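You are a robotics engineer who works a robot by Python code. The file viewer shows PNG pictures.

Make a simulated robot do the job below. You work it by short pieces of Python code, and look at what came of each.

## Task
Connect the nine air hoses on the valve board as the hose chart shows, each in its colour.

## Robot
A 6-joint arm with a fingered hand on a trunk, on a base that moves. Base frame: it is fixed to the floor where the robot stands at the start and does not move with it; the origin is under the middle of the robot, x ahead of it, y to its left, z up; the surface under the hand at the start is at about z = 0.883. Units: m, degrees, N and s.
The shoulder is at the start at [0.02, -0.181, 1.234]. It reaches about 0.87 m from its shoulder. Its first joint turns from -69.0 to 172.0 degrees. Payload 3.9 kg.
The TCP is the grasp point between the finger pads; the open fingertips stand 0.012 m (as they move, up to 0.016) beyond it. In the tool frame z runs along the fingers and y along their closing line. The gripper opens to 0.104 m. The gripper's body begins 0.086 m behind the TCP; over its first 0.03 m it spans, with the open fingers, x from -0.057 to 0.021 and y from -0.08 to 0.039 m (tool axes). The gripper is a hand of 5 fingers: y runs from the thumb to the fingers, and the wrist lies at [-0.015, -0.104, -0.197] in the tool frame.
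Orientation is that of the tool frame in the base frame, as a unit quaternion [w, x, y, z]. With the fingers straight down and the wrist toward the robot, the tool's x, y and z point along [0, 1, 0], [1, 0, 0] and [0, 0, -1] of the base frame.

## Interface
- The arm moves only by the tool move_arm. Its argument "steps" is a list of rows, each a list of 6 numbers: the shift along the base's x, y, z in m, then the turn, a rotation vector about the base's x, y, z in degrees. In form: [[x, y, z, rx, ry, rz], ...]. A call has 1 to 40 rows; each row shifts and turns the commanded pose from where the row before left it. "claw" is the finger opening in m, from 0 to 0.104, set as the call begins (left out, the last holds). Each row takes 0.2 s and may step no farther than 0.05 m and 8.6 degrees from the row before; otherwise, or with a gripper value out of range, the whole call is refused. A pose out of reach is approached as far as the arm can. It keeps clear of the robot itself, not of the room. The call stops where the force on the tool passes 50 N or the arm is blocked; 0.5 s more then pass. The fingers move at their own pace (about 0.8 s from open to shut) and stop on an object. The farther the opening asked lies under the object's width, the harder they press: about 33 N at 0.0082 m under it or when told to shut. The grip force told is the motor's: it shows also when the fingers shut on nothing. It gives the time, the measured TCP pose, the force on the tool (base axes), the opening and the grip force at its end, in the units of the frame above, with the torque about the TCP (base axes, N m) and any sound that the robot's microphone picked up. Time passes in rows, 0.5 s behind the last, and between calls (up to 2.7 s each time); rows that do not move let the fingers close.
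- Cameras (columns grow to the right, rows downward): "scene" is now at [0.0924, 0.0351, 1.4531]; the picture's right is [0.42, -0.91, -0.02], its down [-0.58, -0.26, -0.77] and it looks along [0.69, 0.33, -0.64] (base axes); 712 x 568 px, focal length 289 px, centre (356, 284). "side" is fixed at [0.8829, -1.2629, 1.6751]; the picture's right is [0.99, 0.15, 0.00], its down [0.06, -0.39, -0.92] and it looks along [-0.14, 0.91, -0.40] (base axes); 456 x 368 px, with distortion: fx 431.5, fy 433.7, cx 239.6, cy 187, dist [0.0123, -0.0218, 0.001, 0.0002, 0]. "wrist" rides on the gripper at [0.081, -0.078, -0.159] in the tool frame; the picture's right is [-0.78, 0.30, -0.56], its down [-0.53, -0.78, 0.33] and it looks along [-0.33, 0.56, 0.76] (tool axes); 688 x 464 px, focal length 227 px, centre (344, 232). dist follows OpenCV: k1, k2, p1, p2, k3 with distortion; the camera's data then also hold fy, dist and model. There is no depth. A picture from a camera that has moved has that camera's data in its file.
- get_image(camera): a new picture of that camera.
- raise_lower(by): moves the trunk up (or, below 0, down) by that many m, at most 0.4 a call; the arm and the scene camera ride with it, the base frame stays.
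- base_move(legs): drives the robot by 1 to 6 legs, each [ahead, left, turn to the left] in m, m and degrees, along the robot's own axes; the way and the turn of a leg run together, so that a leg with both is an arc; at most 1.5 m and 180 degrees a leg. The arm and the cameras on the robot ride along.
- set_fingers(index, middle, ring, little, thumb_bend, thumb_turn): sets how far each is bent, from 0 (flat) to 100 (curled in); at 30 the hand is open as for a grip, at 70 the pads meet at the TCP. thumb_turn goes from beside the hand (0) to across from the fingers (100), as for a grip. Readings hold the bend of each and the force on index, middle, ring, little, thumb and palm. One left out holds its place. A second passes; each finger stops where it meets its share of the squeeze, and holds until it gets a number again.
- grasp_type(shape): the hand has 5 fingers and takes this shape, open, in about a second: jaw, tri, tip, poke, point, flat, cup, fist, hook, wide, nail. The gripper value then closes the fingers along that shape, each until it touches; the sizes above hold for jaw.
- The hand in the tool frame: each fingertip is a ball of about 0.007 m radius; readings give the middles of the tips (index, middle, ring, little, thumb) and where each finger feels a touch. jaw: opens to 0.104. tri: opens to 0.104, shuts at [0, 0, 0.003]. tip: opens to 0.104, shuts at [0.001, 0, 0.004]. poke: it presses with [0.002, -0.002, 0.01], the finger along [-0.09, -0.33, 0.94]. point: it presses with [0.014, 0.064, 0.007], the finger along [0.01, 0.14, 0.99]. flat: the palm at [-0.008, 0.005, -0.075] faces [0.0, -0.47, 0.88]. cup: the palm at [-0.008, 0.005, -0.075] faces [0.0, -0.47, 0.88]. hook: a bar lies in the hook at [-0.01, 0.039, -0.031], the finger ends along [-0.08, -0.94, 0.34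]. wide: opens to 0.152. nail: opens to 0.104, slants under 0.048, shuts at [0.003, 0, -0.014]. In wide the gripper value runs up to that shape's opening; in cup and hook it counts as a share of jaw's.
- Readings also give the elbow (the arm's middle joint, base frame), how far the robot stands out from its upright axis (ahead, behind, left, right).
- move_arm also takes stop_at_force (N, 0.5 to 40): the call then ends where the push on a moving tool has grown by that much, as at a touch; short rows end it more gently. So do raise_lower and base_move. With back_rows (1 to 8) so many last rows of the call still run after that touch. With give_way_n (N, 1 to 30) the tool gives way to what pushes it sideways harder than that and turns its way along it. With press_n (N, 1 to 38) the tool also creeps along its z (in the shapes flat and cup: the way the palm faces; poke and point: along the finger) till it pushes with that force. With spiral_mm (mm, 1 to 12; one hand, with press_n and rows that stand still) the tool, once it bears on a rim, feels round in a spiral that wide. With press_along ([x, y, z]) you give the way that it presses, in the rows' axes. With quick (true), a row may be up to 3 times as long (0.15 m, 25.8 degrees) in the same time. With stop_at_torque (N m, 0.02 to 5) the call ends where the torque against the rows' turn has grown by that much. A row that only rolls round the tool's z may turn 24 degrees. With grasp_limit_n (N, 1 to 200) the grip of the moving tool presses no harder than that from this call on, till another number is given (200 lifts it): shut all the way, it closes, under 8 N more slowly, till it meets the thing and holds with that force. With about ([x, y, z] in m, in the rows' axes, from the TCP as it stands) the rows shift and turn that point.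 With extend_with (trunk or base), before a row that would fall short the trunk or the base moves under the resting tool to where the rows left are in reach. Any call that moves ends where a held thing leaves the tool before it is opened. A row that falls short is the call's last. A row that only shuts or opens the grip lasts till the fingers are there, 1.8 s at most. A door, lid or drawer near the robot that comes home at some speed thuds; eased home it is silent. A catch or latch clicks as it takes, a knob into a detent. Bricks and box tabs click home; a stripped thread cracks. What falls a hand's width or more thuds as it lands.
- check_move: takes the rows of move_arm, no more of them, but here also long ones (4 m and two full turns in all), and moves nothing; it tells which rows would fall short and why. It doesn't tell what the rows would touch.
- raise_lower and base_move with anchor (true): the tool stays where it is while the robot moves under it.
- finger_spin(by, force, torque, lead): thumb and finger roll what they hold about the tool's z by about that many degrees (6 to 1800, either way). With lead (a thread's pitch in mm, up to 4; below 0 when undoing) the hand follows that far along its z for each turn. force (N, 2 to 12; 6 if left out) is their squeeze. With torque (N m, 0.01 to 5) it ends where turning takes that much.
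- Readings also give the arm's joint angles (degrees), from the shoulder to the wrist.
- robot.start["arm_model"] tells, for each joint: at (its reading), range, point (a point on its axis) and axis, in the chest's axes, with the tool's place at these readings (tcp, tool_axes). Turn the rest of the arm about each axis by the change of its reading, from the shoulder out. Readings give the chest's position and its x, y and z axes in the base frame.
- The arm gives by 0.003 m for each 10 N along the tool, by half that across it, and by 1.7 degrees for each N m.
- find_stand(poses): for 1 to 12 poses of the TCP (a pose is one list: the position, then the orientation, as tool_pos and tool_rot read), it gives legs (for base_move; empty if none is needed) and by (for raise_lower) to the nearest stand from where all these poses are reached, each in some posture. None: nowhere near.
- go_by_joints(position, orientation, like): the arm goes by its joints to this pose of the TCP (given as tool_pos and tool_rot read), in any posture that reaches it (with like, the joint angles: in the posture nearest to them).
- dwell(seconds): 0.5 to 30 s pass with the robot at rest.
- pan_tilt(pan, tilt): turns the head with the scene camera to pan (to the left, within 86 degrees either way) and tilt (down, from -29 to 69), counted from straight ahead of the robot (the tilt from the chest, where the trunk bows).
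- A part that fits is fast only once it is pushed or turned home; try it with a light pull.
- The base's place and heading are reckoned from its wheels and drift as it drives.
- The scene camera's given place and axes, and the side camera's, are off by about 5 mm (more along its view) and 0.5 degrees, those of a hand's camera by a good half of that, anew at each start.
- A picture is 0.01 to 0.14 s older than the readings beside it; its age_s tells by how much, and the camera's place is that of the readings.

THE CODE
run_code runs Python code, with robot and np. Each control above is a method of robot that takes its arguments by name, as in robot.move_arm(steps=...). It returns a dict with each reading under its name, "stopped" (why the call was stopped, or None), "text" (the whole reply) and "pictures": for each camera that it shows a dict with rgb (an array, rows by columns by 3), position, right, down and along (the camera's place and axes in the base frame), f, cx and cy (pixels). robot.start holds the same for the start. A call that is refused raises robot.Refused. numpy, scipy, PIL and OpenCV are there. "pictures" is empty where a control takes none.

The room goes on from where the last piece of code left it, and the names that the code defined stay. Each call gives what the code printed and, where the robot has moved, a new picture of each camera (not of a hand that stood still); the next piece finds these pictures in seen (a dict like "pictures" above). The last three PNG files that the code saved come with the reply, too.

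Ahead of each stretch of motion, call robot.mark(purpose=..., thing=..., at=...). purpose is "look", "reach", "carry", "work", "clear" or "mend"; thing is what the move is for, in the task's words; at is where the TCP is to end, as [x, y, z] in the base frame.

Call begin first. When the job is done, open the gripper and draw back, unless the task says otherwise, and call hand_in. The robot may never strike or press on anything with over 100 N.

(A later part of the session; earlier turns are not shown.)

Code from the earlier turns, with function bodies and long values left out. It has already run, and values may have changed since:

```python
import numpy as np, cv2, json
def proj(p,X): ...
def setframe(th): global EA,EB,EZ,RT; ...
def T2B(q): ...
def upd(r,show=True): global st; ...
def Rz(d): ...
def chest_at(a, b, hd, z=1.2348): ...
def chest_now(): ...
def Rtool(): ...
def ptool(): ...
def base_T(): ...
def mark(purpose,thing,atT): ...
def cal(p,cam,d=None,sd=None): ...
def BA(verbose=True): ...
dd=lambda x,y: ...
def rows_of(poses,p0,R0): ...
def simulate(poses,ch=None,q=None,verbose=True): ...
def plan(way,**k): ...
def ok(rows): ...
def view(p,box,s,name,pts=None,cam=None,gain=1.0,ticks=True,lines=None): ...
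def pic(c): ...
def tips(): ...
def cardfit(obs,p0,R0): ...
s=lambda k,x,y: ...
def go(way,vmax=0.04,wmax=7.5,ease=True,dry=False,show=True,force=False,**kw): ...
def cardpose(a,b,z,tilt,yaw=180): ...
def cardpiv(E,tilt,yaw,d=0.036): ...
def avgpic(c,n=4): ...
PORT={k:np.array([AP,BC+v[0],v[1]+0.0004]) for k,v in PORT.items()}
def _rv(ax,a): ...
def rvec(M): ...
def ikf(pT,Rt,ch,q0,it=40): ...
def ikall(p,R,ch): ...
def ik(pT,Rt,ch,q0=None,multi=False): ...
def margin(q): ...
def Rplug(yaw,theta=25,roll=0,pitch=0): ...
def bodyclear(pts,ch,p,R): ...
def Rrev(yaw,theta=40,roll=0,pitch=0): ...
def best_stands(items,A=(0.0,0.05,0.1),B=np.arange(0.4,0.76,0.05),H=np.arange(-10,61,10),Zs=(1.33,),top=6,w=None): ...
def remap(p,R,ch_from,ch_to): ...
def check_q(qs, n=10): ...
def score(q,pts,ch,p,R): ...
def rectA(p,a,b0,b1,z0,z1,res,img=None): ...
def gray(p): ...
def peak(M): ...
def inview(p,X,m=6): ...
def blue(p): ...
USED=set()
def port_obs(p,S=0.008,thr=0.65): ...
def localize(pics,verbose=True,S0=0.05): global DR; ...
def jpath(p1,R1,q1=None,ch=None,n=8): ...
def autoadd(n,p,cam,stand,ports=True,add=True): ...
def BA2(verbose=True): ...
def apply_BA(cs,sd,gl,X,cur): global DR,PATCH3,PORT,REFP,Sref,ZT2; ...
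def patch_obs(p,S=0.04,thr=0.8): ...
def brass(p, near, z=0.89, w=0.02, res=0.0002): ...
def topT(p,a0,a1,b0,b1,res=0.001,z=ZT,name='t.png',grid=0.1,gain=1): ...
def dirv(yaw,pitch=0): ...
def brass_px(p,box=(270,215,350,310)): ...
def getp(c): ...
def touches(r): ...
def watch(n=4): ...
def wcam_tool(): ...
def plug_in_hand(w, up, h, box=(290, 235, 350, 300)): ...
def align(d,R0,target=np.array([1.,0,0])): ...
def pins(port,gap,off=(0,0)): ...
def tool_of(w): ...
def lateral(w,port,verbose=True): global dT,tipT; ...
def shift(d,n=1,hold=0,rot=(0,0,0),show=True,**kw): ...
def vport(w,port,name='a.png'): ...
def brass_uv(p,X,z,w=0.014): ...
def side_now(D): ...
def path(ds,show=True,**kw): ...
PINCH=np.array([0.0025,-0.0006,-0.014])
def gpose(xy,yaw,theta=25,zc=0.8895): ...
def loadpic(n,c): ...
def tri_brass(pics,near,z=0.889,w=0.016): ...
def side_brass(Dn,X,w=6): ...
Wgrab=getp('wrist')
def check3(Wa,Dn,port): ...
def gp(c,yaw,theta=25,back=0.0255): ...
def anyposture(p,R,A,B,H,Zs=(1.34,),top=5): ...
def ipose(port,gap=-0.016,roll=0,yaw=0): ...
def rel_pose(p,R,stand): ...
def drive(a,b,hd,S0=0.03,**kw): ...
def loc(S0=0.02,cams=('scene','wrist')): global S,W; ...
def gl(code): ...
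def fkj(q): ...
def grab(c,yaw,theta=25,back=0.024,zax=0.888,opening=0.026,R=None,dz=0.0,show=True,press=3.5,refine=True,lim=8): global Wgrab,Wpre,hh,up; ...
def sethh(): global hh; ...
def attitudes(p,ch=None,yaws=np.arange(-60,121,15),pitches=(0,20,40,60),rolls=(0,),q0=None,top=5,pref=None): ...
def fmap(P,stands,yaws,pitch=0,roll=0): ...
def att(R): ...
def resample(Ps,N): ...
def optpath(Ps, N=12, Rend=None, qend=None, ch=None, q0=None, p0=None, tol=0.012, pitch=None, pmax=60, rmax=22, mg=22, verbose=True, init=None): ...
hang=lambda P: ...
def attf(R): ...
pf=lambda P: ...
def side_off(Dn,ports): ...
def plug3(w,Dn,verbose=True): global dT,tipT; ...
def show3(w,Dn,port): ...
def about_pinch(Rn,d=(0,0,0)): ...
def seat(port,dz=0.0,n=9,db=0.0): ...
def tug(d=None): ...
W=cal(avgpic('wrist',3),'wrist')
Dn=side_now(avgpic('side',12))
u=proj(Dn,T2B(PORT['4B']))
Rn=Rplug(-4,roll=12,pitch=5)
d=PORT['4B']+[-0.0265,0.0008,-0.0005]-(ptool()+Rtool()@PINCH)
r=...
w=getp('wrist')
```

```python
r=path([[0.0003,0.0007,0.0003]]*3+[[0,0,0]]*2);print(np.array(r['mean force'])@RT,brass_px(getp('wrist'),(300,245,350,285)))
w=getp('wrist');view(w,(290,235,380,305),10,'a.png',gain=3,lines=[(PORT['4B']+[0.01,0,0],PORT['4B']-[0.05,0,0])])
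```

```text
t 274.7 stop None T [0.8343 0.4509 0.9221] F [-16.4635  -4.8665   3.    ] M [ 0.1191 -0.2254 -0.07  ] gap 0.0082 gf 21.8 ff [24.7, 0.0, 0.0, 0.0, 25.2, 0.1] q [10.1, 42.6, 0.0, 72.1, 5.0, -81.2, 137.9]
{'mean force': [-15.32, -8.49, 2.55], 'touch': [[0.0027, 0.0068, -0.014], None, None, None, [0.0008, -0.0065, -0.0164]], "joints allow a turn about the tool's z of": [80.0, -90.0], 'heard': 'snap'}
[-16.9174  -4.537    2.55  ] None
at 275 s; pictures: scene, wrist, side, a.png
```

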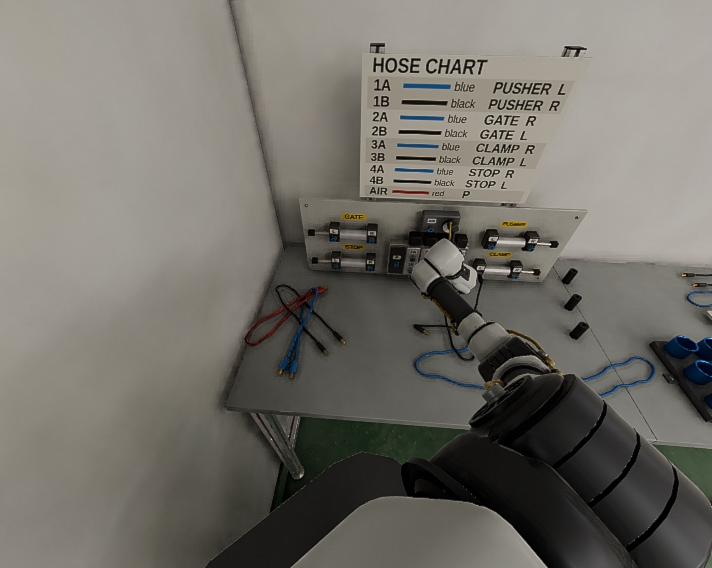

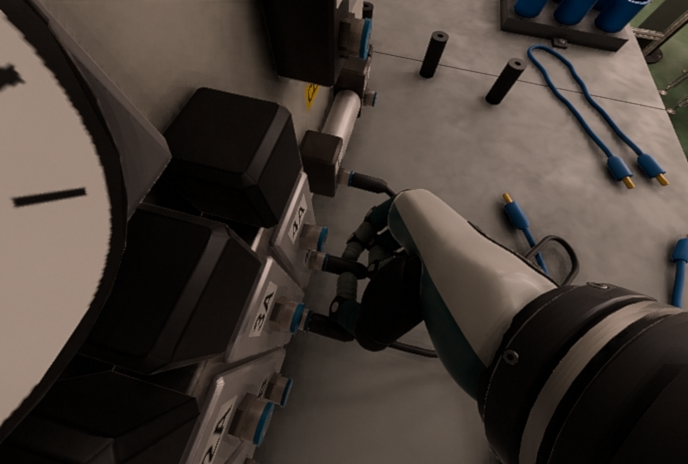

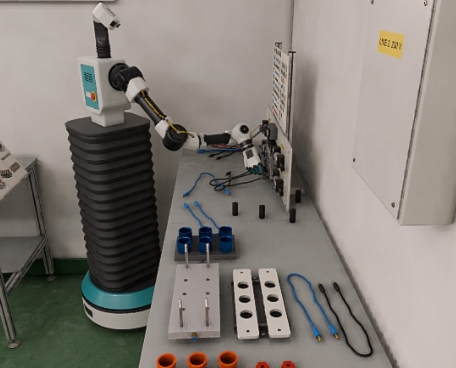

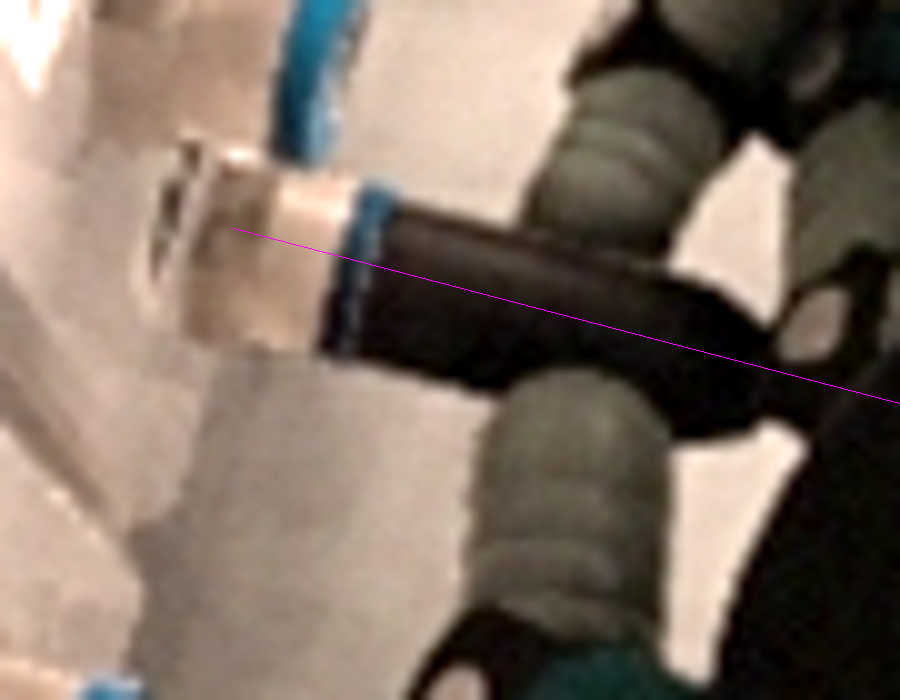

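```python
USED.add('4B')
mark('work','light pull on the black hose at 4B',ptool()+[-0.003,0,0])
r=path([[-0.004,-0.0006,0.0002]]*3+[[0,0,0]]*2,show=False);print('pull',(np.array(r['mean force'])@RT).round(1))
w=getp('wrist');view(w,(290,235,380,305),6,'b.png',gain=3)
def letgo(port,opening=0.0135):
    mark('clear','hose plug at '+port,ptool()+[-0.03,0,0.04])
    r=path([[0.001,0,0.001],[0,0,0]],claw=opening,show=False);print('open',r['finger_gap'],r['finger forces'],(np.array(r['wrist_force'])@RT).round(1))
letgo('4B')
pA=ptool();RA=Rtool();ph=np.array([0.655,0.535,0.945])
way=[(pA+[-0.005,0,0.022],RA,0.02),(pA+[-0.06,0.01,0.06],Rplug(15)),(ph+[0,0,0.03],Rplug(70,theta=15)),(ph,Rplug(90,theta=12))]
mark('reach','far plug of the second black hose',ph+[0,0,-0.06])
r=go(way[:1],show=False,ease=False)
r=go(way[1:],claw=0.026)
W=cal(avgpic('wrist',2),'wrist');S=cal(avgpic('scene',3),'scene')
topT(W,0.55,0.8,0.42,0.67,res=0.0003,z=0.888,name='t.png',grid=0.05,gain=1.6)
```

```text
pull [ 2.9 -4.6  0.7]
open 0.0134 [0.6, 0.0, 0.0, 0.0, 3.0, 0.0] [-0.3 -3.3  1.8]
rows 15 err 0.321 qmin [-46.  47.  83.   4. -89. 106.] qmax [  4.  72. 124.  19. -41. 143.] qend [-46.  72. 115.   4. -41. 106.] step 11.0 elbow minz 1.119 wrist max a,b 0.705 0.57
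would fall short: row 6, 7, 8, 9, 10, 11, 12, 13, 14 (row 6: the arm can't take that pose from this posture; short by 0.014 m and 6.0 degrees; no clear posture reaches the last pose from here; it does with the base -0.1 m ahead and 0.0 to the left; it does with the tool turned by [7.0, -28.0, -6.0] degrees about the base axes; with extend_with the robot looks for a place from which the rows are in reach)
fingertips at the last pose, as now bent (base frame): [[0.545, 0.685, 0.96], [0.533, 0.661, 0.996], [0.534, 0.644, 1.002], [0.537, 0.631, 1.004], [0.52, 0.677, 0.962]]
Traceback (most recent call last):
  File "code138", line 14, in <module>
    r=go(way[1:],claw=0.026)
  File "code25", line 12, in go
    if not good and not force: raise RuntimeError('not moved')
                               ^^^^^^^^^^^^^^^^^^^^^^^^^^^^^^^
RuntimeError: not moved
at 278 s; pictures: scene, wrist, side, b.png
```

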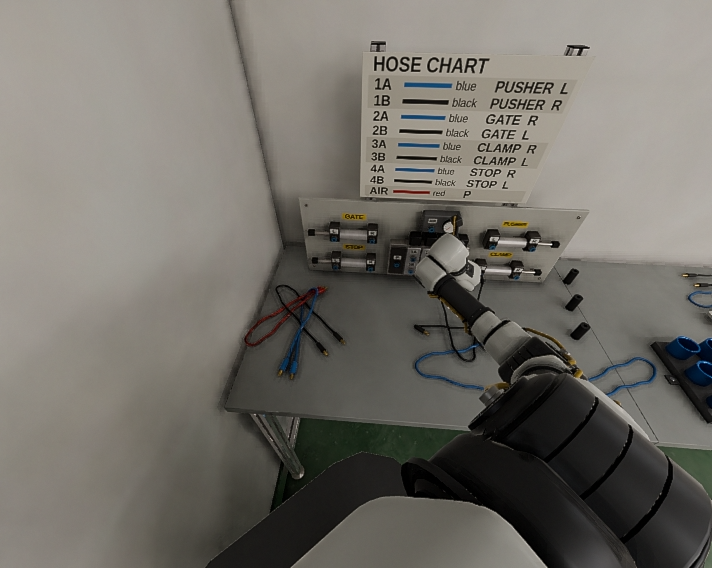

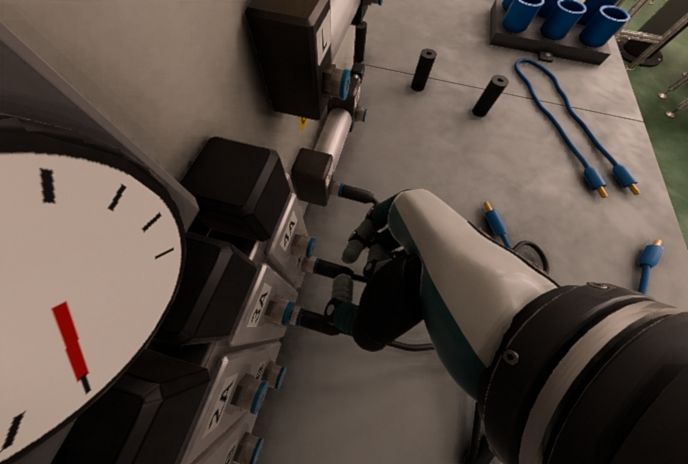

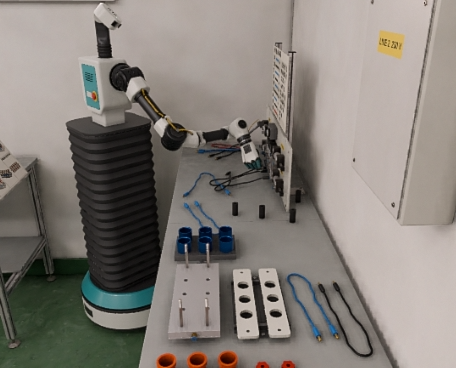

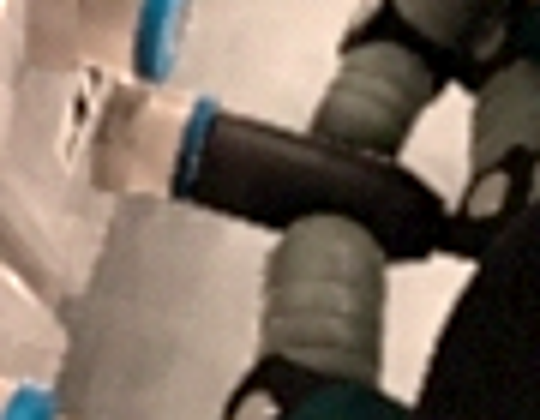

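```python
def fmap(P,stands,yaws,theta=25,pitch=0,roll=0,z=1.343):
    print('P',np.round(P,3),'th',theta);print(' '*20+''.join('%4d'%y for y in yaws))
    for s_ in stands:
        ch=chest_at(*s_,z);row=[]
        for y in yaws:
            R=Rplug(y,theta=theta,pitch=pitch,roll=roll);best=None
            for seed in ([20,35,70,0,-85,110-y*0.8],[-20,40,100,60,-60,60-y*0.6]):
                q,e,pts=ikf(np.array(P),R,ch,seed)
                if e<2e-3 and q[4]<0:
                    s=min(score(q,pts,ch,np.array(P),R),88-q[1]);best=s if best is None else max(best,s)
            row.append('   .' if best is None else '%4d'%best)
        print('%-20s'%(tuple(np.round(s_,2).tolist()),)+''.join(row))
Y=np.arange(-20,241,20);a0,b0,h0=base_T()
for P_ in ([0.63,0.51,0.885],[0.66,0.59,0.885],[0.65,0.54,0.95]):
    fmap(P_,[(a0,b0,h0),(a0,b0,30),(a0,b0,20),(0.03,b0,40)],Y,theta=15)
```

```text
P [0.63  0.51  0.885] th 15
                     -20   0  20  40  60  80 100 120 140 160 180 200 220 240
(0.1, 0.71, 39.52)     .   6  20  28  14   .   .   .   .   5  19  23   6   .
(0.1, 0.71, 30.0)      1  11  23  34  31  32  19  14  22  30  25   8   .   .
(0.1, 0.71, 20.0)      3   3  13  33  37  36  38  44  45  29  13   2   .   .
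(0.03, 0.71, 40.0)     2  11  24  40  29  15  -6  -2  14  24  25  10   .   .
P [0.66  0.59  0.885] th 15
                     -20   0  20  40  60  80 100 120 140 160 180 200 220 240
(0.1, 0.71, 39.52)     .   6  17  30  33  32  23  11  18  25  34  15   1   .
(0.1, 0.71, 30.0)      3   8  15  31  38  36  37  40  42  38  20   6   .   .
(0.1, 0.71, 20.0)      0 -15 -15 -10  10  35  43  48  39  26  14   8   .   .
(0.03, 0.71, 40.0)     5  12  22  34  45  40  28  26  30  36  22   .   .   .
P [0.65 0.54 0.95] th 15
                     -20   0  20  40  60  80 100 120 140 160 180 200 220 240
(0.1, 0.71, 39.52)     .   .   8  20   .   .   .   .   .   .  10  20   1   .
(0.1, 0.71, 30.0)      .   2  12  23  24  24   .   .  14  26  21   2   .   .
(0.1, 0.71, 20.0)      1  -5   1  20  31  30  32  37  39  23   7   .   .   .
(0.03, 0.71, 40.0)     .   2  13  29   .   .   .   .   0  18  22   4   .   .
at 278 s; pictures: none, as the robot has not moved
```

```python
ph=np.array([0.655,0.53,0.95])
r=go([(ptool()+[-0.06,0.01,0.03],Rplug(12)),(ph,Rplug(38,theta=18))],claw=0.026)
W=cal(avgpic('wrist',2),'wrist');S=cal(avgpic('scene',3),'scene')
topT(W,0.55,0.8,0.42,0.67,res=0.0003,z=0.888,name='t.png',grid=0.05,gain=1.6)
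```

```text
rows 8 err 0.0 qmin [-32.  47.  83.   7. -91. 131.] qmax [  4.  60. 122.  12. -85. 140.] qend [-32.  58. 122.   7. -85. 131.] step 8.0 elbow minz 1.119 wrist max a,b 0.704 0.566
t 280.6 stop None T [0.6577 0.5323 0.9529] F [ 0.2186 -0.3636  0.1   ] M [-0.0388 -0.0316  0.01  ] gap 0.0255 gf 0.1 ff [0.0, 0.0, 0.0, 0.1, 0.0, 0.1] q [-32.6, 59.2, 0.0, 123.3, 7.4, -85.7, 132.6]
{"joints allow a turn about the tool's z of": [40.0, 0.0]}
at 281 s; pictures: scene, wrist, side, t.png
```

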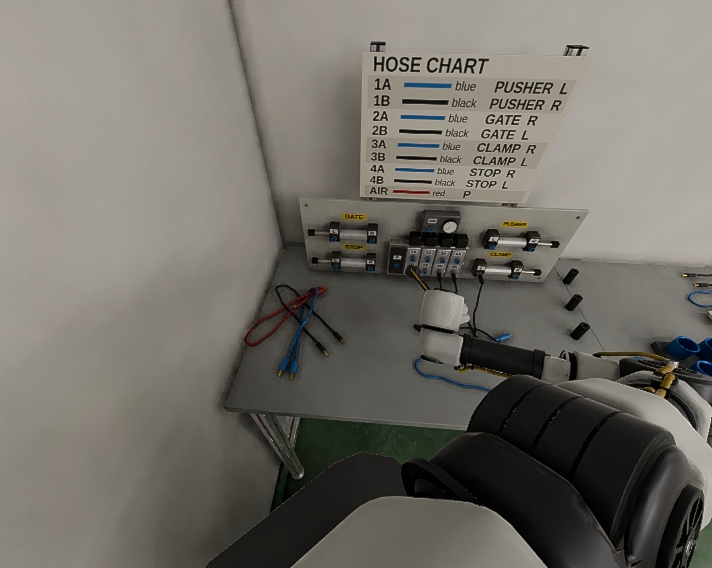

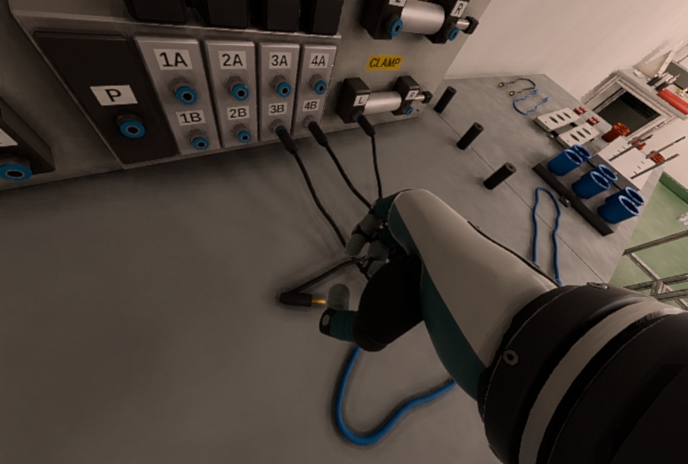

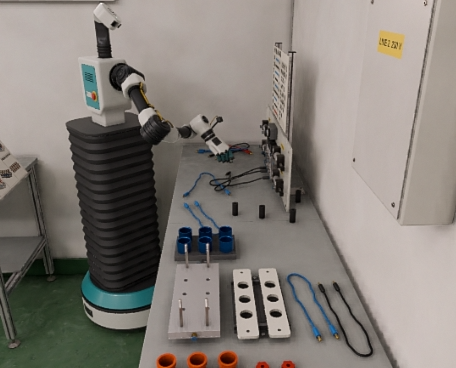

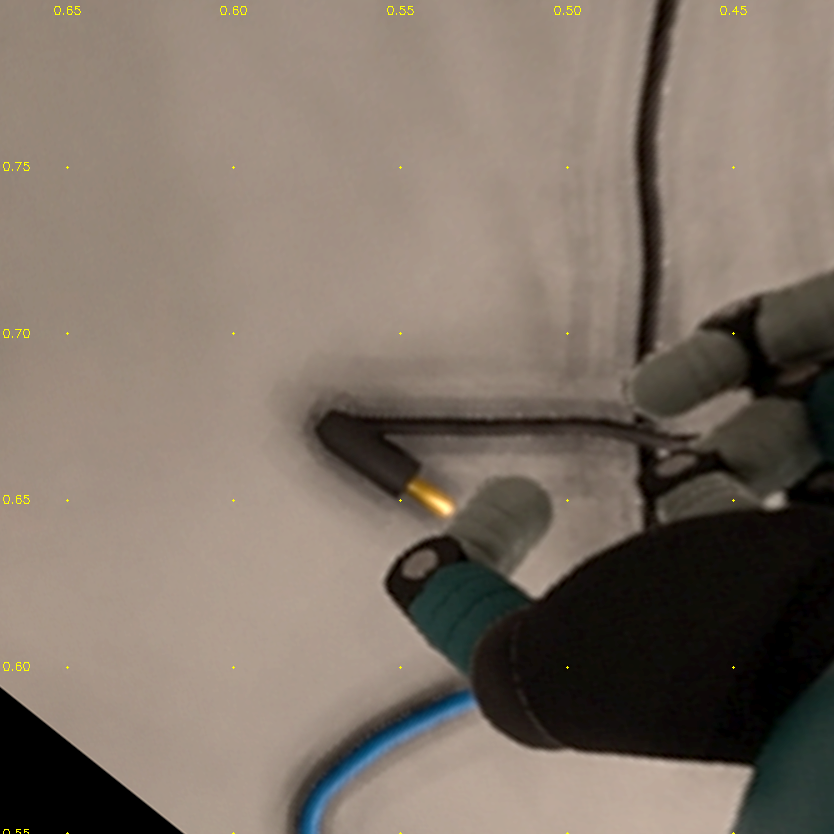

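```python
mark('mend','far plug of the second black hose, folded back',[0.68,0.61,0.887])
r=upd(robot.grasp_type(shape='poke'),False);FT=np.array(r['fingertips'][0]);print(FT)
def pk(xy,z=0.8895,yaw=38,theta=14,roll=-16):
    R=Rplug(yaw,theta=theta,roll=roll);return np.r_[xy[0],xy[1],z]-R@FT,R
J=np.array([0.672,0.572]);st0=np.array([0.6595,0.5295])
arc=[J+rho*dirv(an)[:2] for an,rho in ((-120,0.041),(-140,0.038),(-160,0.036),(-180,0.036),(-200,0.036),(-220,0.036),(-240,0.036),(-260,0.036),(-272,0.036))]
way=[pk(st0,0.92),pk(st0,0.8895)]
print(go(way+[pk(x) for x in arc],dry=True,vmax=0.012))
r=go([pk(st0,0.925),pk(st0,0.905)],vmax=0.02,show=False)
W=getp('wrist');print(tips()[0]);topT(W,0.6,0.72,0.48,0.62,res=0.0002,z=0.888,name='t.png',grid=0.02,gain=1.6)
```

```text
[0.0028 0.0042 0.0039]
rows 16 err 0.0 qmin [-27.  11.  97. -44. -90.  99.] qmax [ -5.  50. 121.   1. -82. 124.] qend [ -5.  11.  97. -43. -82.  99.] step 13.0 elbow minz 1.014 wrist max a,b 0.53 0.691
True
[0.656  0.5337 0.9033]
at 284 s; pictures: scene, wrist, side, t.png
```

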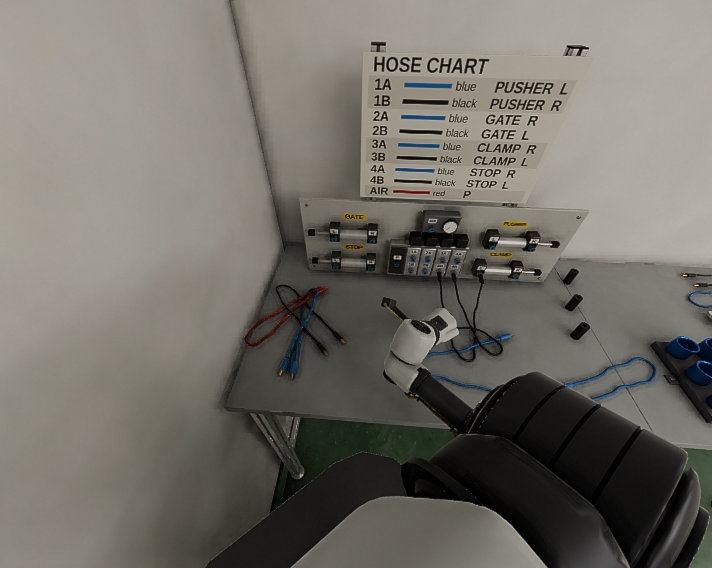

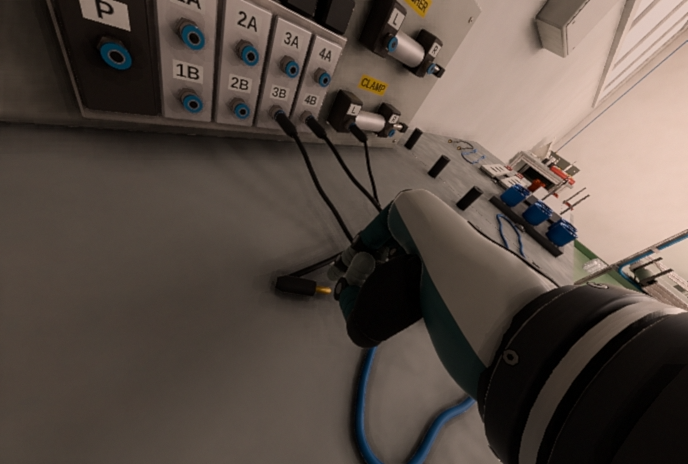

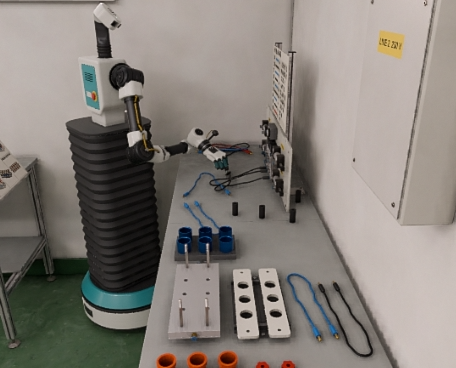

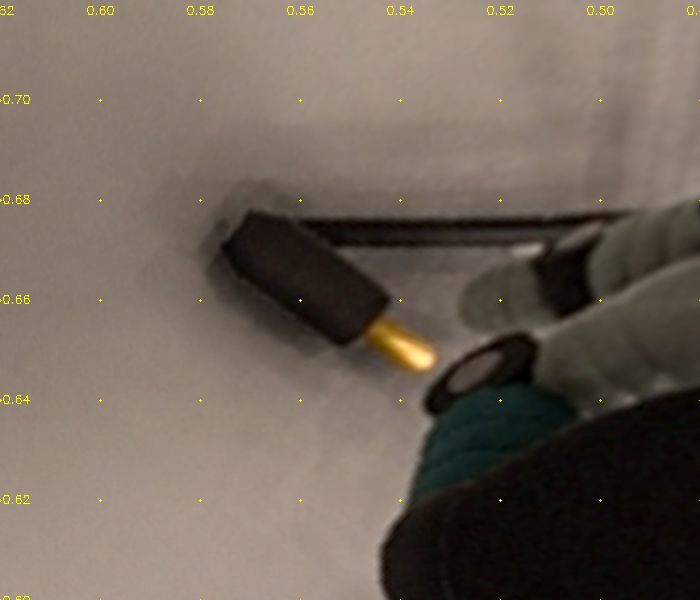

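```python
d=np.array([0.660,0.533,0.8895])-tips()[0]
r=path([[d[0],d[1],-0.003]]+[[0,0,(d[2]+0.003)/2]]*2,stop_at_force=4);print(tips()[0])
if not r['stopped']:
    r=go([pk(x) for x in arc],vmax=0.009,stop_at_force=6)
    print(tips()[0])
W=getp('wrist');topT(W,0.58,0.76,0.48,0.68,res=0.0003,z=0.888,name='t.png',grid=0.02,gain=1.6)
```

```text
t 285.4 stop None T [0.6565 0.5291 0.8916] F [-0.4131  0.8242 -0.5   ] M [-0.0048 -0.0194  0.01  ] gap 0.0001 gf 0.1 ff [0.0, 0.1, 0.0, 0.1, 0.1, 0.1] q [-17.8, 25.2, 0.0, 104.5, -30.8, -82.5, 106.6]
{"joints allow a turn about the tool's z of": [60.0, -80.0]}
[0.6593 0.5308 0.8895]
rows 14 err 0.0 qmin [-18.  11.  96. -44. -83.  99.] qmax [ -5.  25. 105. -31. -82. 107.] qend [ -5.  12.  96. -43. -82.  99.] step 2.0 elbow minz 1.015 wrist max a,b 0.525 0.691
t 290.4 stop None T [0.6681 0.6097 0.8886] F [-1.0187  0.0475 -0.2   ] M [-0.0097  0.0024  0.02  ] gap 0.0001 gf 0.1 ff [0.1, 0.0, 0.0, 0.0, 0.0, 0.0] q [-5.7, 11.5, 0.0, 97.0, -42.8, -81.8, 99.4]
{"joints allow a turn about the tool's z of": [60.0, -220.0]}
[0.6708 0.6114 0.8865]
at 290 s; pictures: scene, wrist, side, t.png
```

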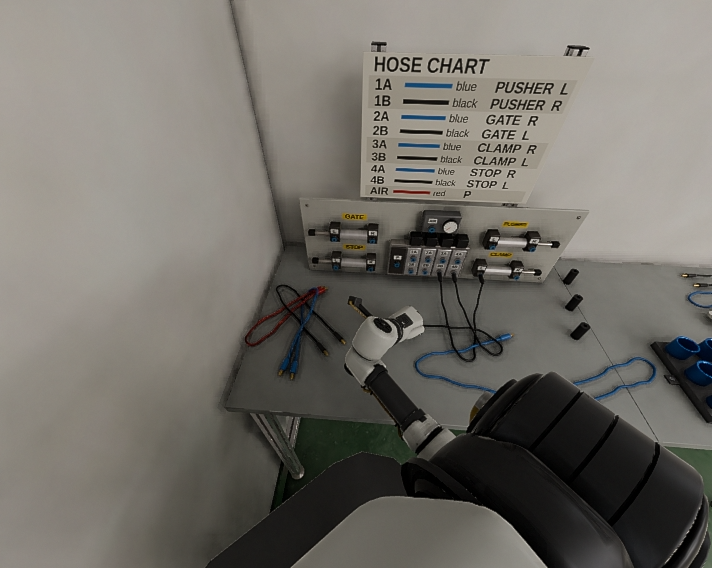

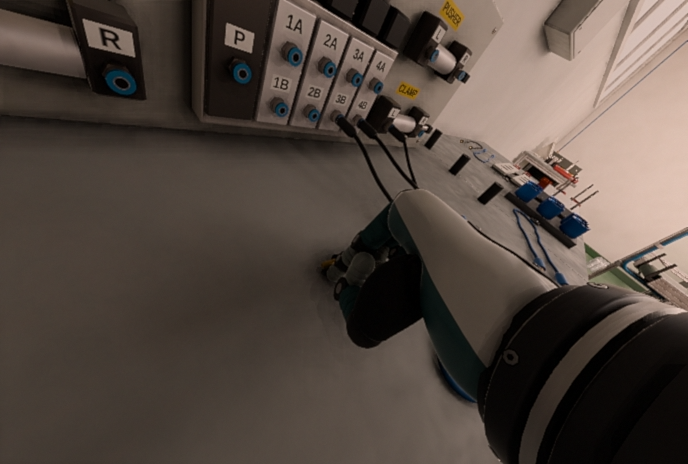

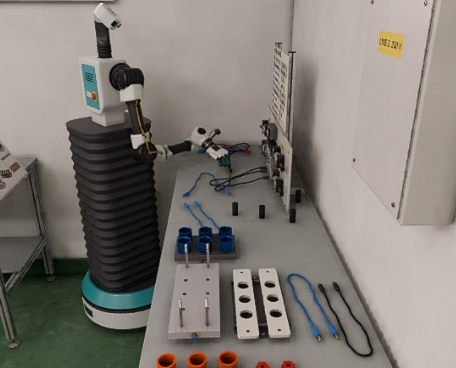

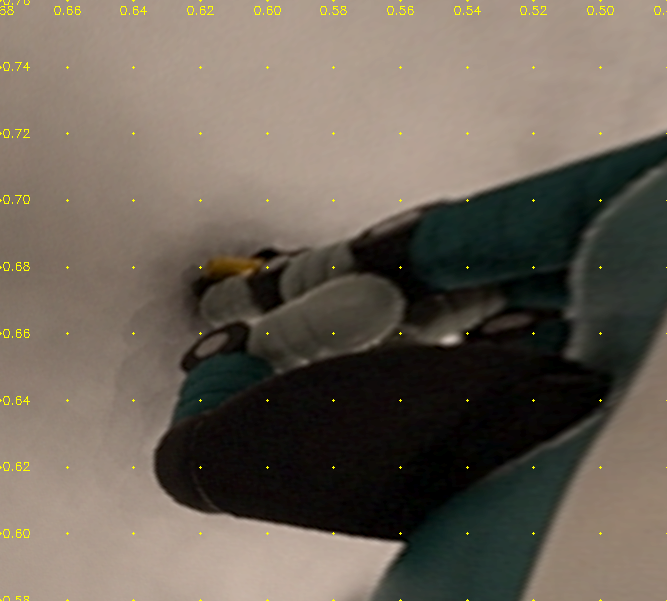

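```python
pg,Rg=gp((0.680,0.611),78)
mark('reach','far plug of the second black hose',pg)
r=go([(ptool()+[-0.002,0,0.022],Rtool()),(pg+[0,0,0.05],Rg)],vmax=0.03)
r=upd(robot.grasp_type(shape='nail'),False)
W=getp('wrist');c,ang,sz=brass(W,(0.68,0.611),0.887,0.02);print(c,ang,sz,r['finger_gap'])
topT(W,0.6,0.76,0.5,0.66,res=0.0003,z=0.888,name='t.png',grid=0.02,gain=1.6)
```

```text
rows 9 err 0.0 qmin [-42.  12.  97. -42. -83.  94.] qmax [ -5.  68. 114.   2. -37. 121.] qend [-42.  68. 111.   0. -37. 121.] step 11.0 elbow minz 1.017 wrist max a,b 0.554 0.691
t 292.7 stop None T [0.6738 0.589  0.9249] F [-0.1461  0.6547  0.2   ] M [-0.017  -0.0267  0.02  ] gap 0.0001 gf 0.1 ff [0.1, 0.0, 0.1, 0.0, 0.0, 0.0] q [-49.2, 76.6, 0.0, 111.4, -6.9, -36.9, 136.9]
{"joints allow a turn about the tool's z of": [40.0, 0.0]}
[0.6801 0.6075] 84.25293685755905 [0.0072 0.0154] 0.0896
at 295 s; pictures: scene, wrist, side, t.png
```

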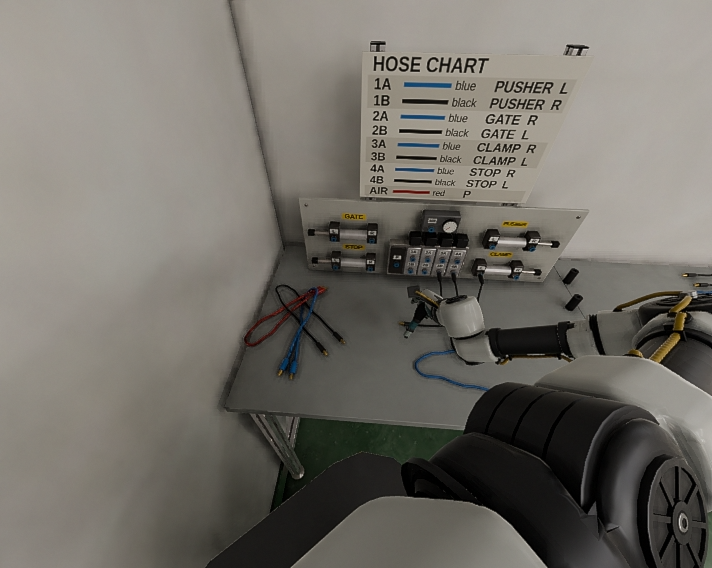

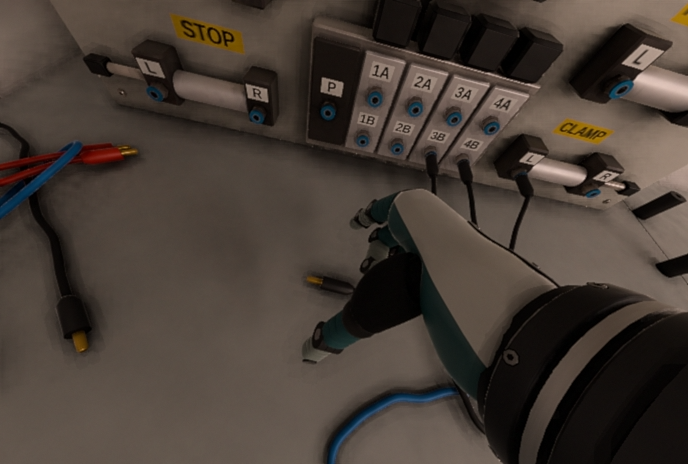

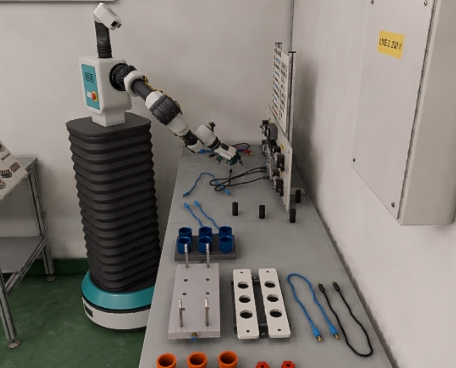

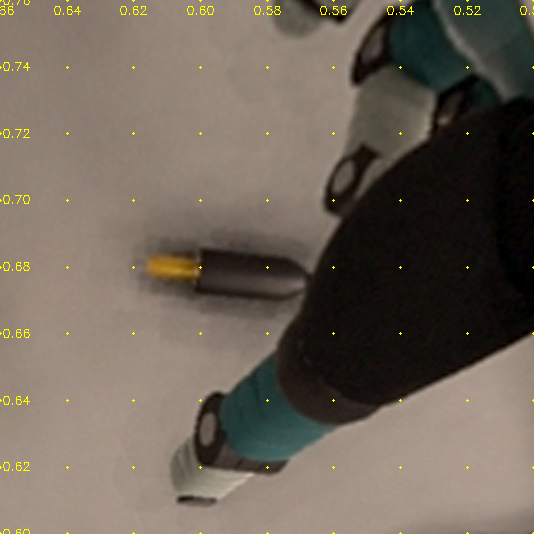

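```python
pg,Rg=gp(c,80,back=0.025);print(go([(pg+[0,0,0.016],Rg),(pg,Rg)],dry=True))
r=grab(c,80,back=0.025);print(sethh())
```

```text
rows 3 err 0.0 qmin [-38.  49. 104.   3. -39.  94.] qmax [-30.  62. 110.   7. -36. 111.] qend [-30.  49. 104.   7. -36.  94.] step 14.0 elbow minz 1.139 wrist max a,b 0.557 0.515
True
refined [0.679  0.6079] 85.8 [0.0078 0.0158] shift [-0.0011  0.0005]
t 300.3 stop None T [0.6786 0.5869 0.8733] F [ 0.4856 -0.5331  0.3   ] M [-0.017   0.0145  0.02  ] gap 0.0258 gf 0.1 ff [0.0, 0.0, 0.1, 0.0, 0.7, 0.0] q [-30.9, 49.6, 0.0, 104.3, 6.1, -36.1, 94.4]
{'touch': [None, None, None, None, [-0.002, -0.0236, -0.0083]], "joints allow a turn about the tool's z of": [130.0, -30.0]}
t 302.6 stop None T [0.6789 0.5858 0.8738] F [-0.3394 -0.1216  4.9   ] M [-0.0485  0.0121 -0.01  ] gap 0.0079 gf 8.1 ff [8.0, 0.0, 0.1, 0.0, 9.8, 0.0] q [-30.7, 49.4, 0.0, 104.0, 6.1, -35.9, 94.2]
{'mean force': [-0.08, -0.31, 3.7], 'touch': [[0.0034, 0.0063, -0.0141], None, None, None, [0.0021, -0.0092, -0.0125]], "joints allow a turn about the tool's z of": [130.0, -30.0]}
tips [[0.6886 0.5823 0.8888]
 [0.6656 0.5839 0.8885]] [[0.6846, 0.5819, 0.888], None, None, None, [0.6692, 0.5841, 0.886]]
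hh 0.0137 (array([313.9, 262.3]), np.float64(14.0), array([ 9.2, 19.3]))
0.013192274139272063
at 304 s; pictures: scene, wrist, side, a.png
```

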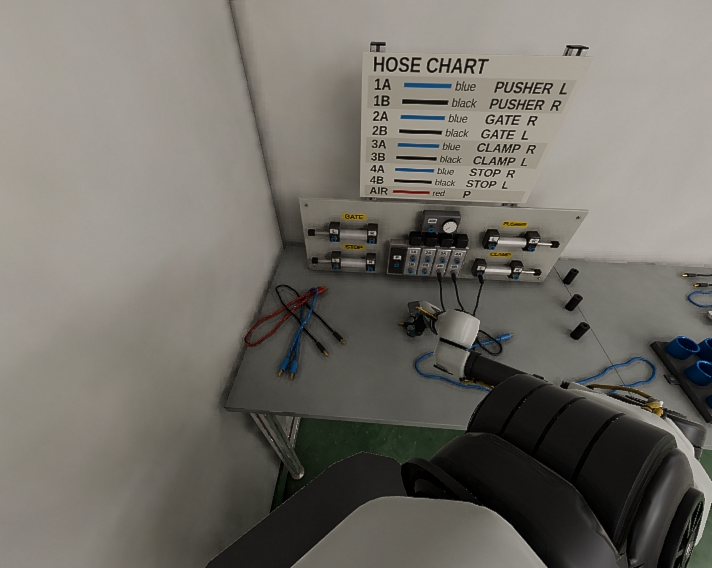

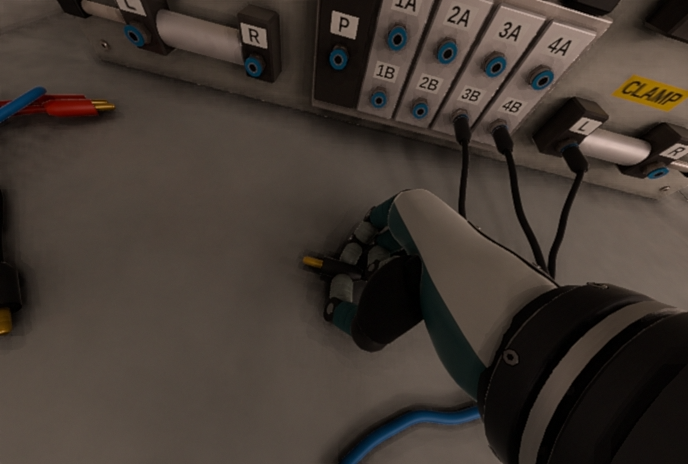

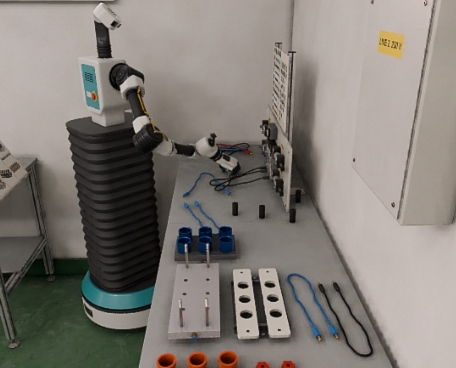

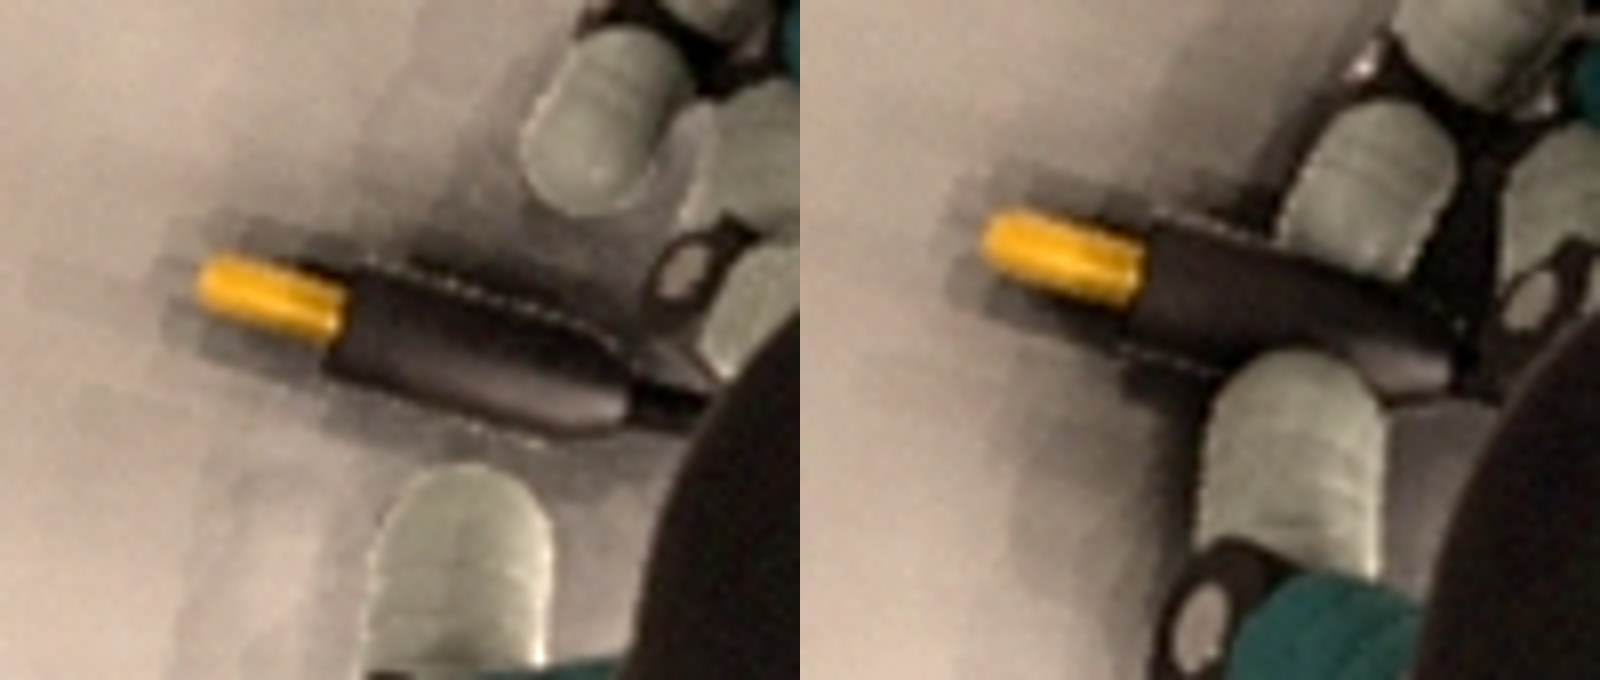

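```python
lateral(Wgrab,'SL',False)
for ro in (0,8,15):
    p_,R_=ipose('SL',-0.022,ro);q_,e_,_=ikf(p_,R_,chest_now(),[43,6,48,-23,-86,139]);print(ro,q_.round(),round(e_,3))
Rins=Rplug(0,roll=10)
mark('carry','black hose plug to STOP L',pins('SL',0.0))
r=go([(ptool()+[0,0.012,0.015],Rtool()),(np.array([0.69,0.68,0.94]),Rplug(62)),(np.array([0.735,0.765,0.94]),Rplug(30,roll=4))],vmax=0.03)
W=getp('wrist');S=getp('scene');print(brass_px(W,(290,235,350,300)));view(S,(270,220,560,410),4,'a.png',gain=1.3)
```

```text
0 [ 66.   2.  11. -44. -74. 151.] 0.471
8 [ 64.   3.  11. -37. -72. 149.] 0.34
15 [ 60.   5.  14. -30. -74. 145.] 0.0
rows 10 err 0.0 qmin [-29.   3.  83. -34. -86.  86.] qmax [ 20.  49. 112.   7. -38. 105.] qend [ 20.   3.  83. -34. -86. 105.] step 11.0 elbow minz 1.023 wrist max a,b 0.605 0.796
t 307.5 stop None T [0.7335 0.767  0.9364] F [-0.7022 -1.1648 -0.3   ] M [ 0.0049 -0.0218  0.02  ] gap 0.0072 gf 3.7 ff [4.2, 0.0, 0.0, 0.1, 3.9, 0.0] q [19.2, 2.8, 0.0, 84.7, -34.1, -86.7, 104.8]
{'touch': [[0.0033, 0.0045, -0.0131], None, None, None, [0.0029, -0.007, -0.0143]], "joints allow a turn about the tool's z of": [70.0, -250.0]}
(array([313.1, 264.6]), np.float64(14.5), array([ 6.9, 20.4]))
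at 308 s; pictures: scene, wrist, side, a.png
```

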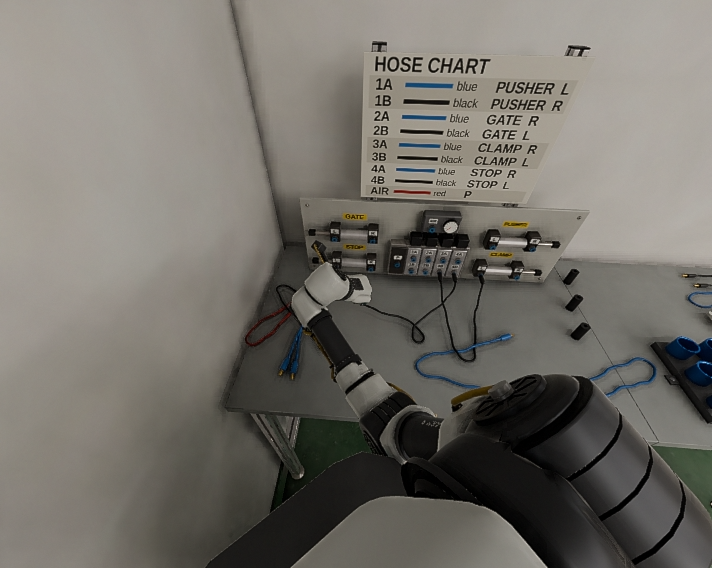

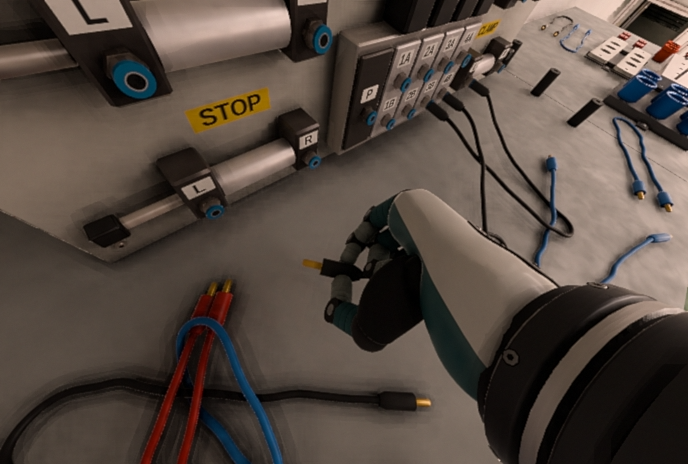

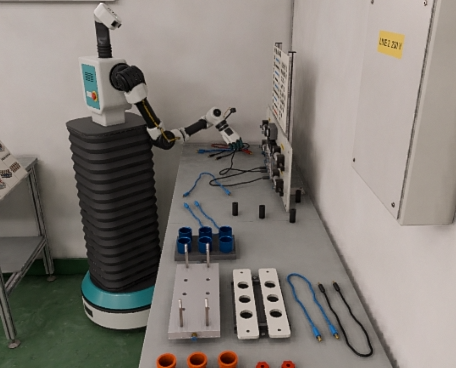

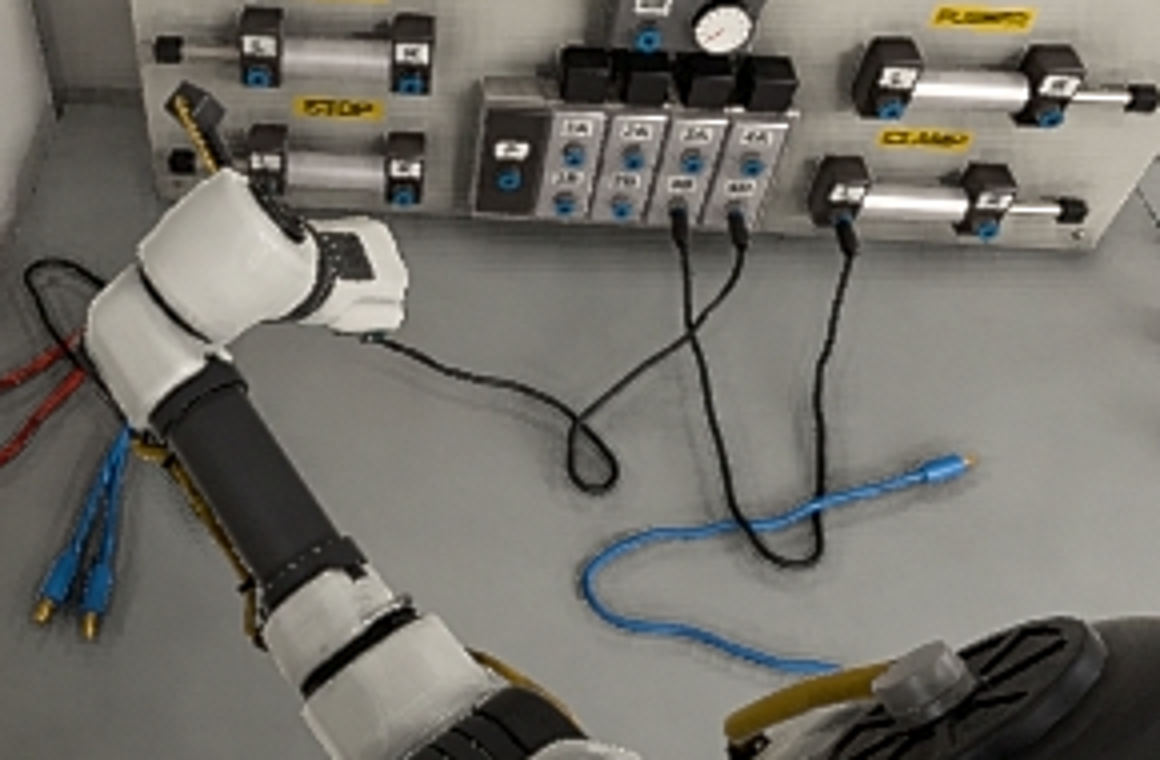

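```python
lateral(W,'SL',False)
Rins=align(dT,Rplug(0,roll=22));print(attf(Rins))
r=go([(pins('SL',0.04),Rz(8)@Rins),(pins('SL',0.013),Rins)],vmax=0.02)
r=path([[0,0,0]],show=False)
W=cal(avgpic('wrist',2),'wrist');S=getp('scene');localize([W],S0=0.008);Dn=side_now(avgpic('side',12))
lateral(W,'SL');print(side_off(Dn,['3B','4B','CL']));print(plug3(W,Dn)-PORT['SL']);show3(W,Dn,'SL')
view(S,(270,220,560,410),4,'b.png',gain=1.3)
```

```text
(np.float64(-6.9008934603380965), np.float64(-2.230927847194798), np.float64(21.8751687692121))
rows 8 err 0.0 qmin [ 21.   3.  44. -33. -92. 107.] qmax [ 46.   4.  82. -22. -87. 145.] qend [ 46.   4.  44. -22. -88. 145.] step 9.0 elbow minz 1.042 wrist max a,b 0.716 0.858
t 310.2 stop None T [0.8028 0.8152 0.928 ] F [-0.3874 -0.728  -0.1   ] M [-0.0145 -0.017   0.03  ] gap 0.0072 gf 4.0 ff [4.6, 0.0, 0.0, 0.0, 4.2, 0.0] q [45.1, 4.0, 0.0, 46.2, -22.1, -89.9, 145.0]
{'touch': [[0.0028, 0.0046, -0.0129], None, None, None, [0.0031, -0.0082, -0.0136]], "joints allow a turn about the tool's z of": [30.0, -290.0]}
drift [-28.5   0.4] -2.03 n 3 rms 0.54 base [ 0.102  0.714 39.268]
tip-port mm [-11.1  -0.3   3.4] yaw,pitch [4.6 2.1] tipT [ 0.032  -0.0099  0.0005] [ 6.7 19.6]
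[0.26 0.86 0.23]
brass(tool) [ 0.0105 -0.0021  0.0051] L 0.0193 tri err [0.011, 0.011] q 14.0 inplane off 9.7 world yaw,pitch [  7.9 -41.5]
[-0.0234  0.0003 -0.0163]
at 311 s; pictures: scene, wrist, side, a.png, b.png
```

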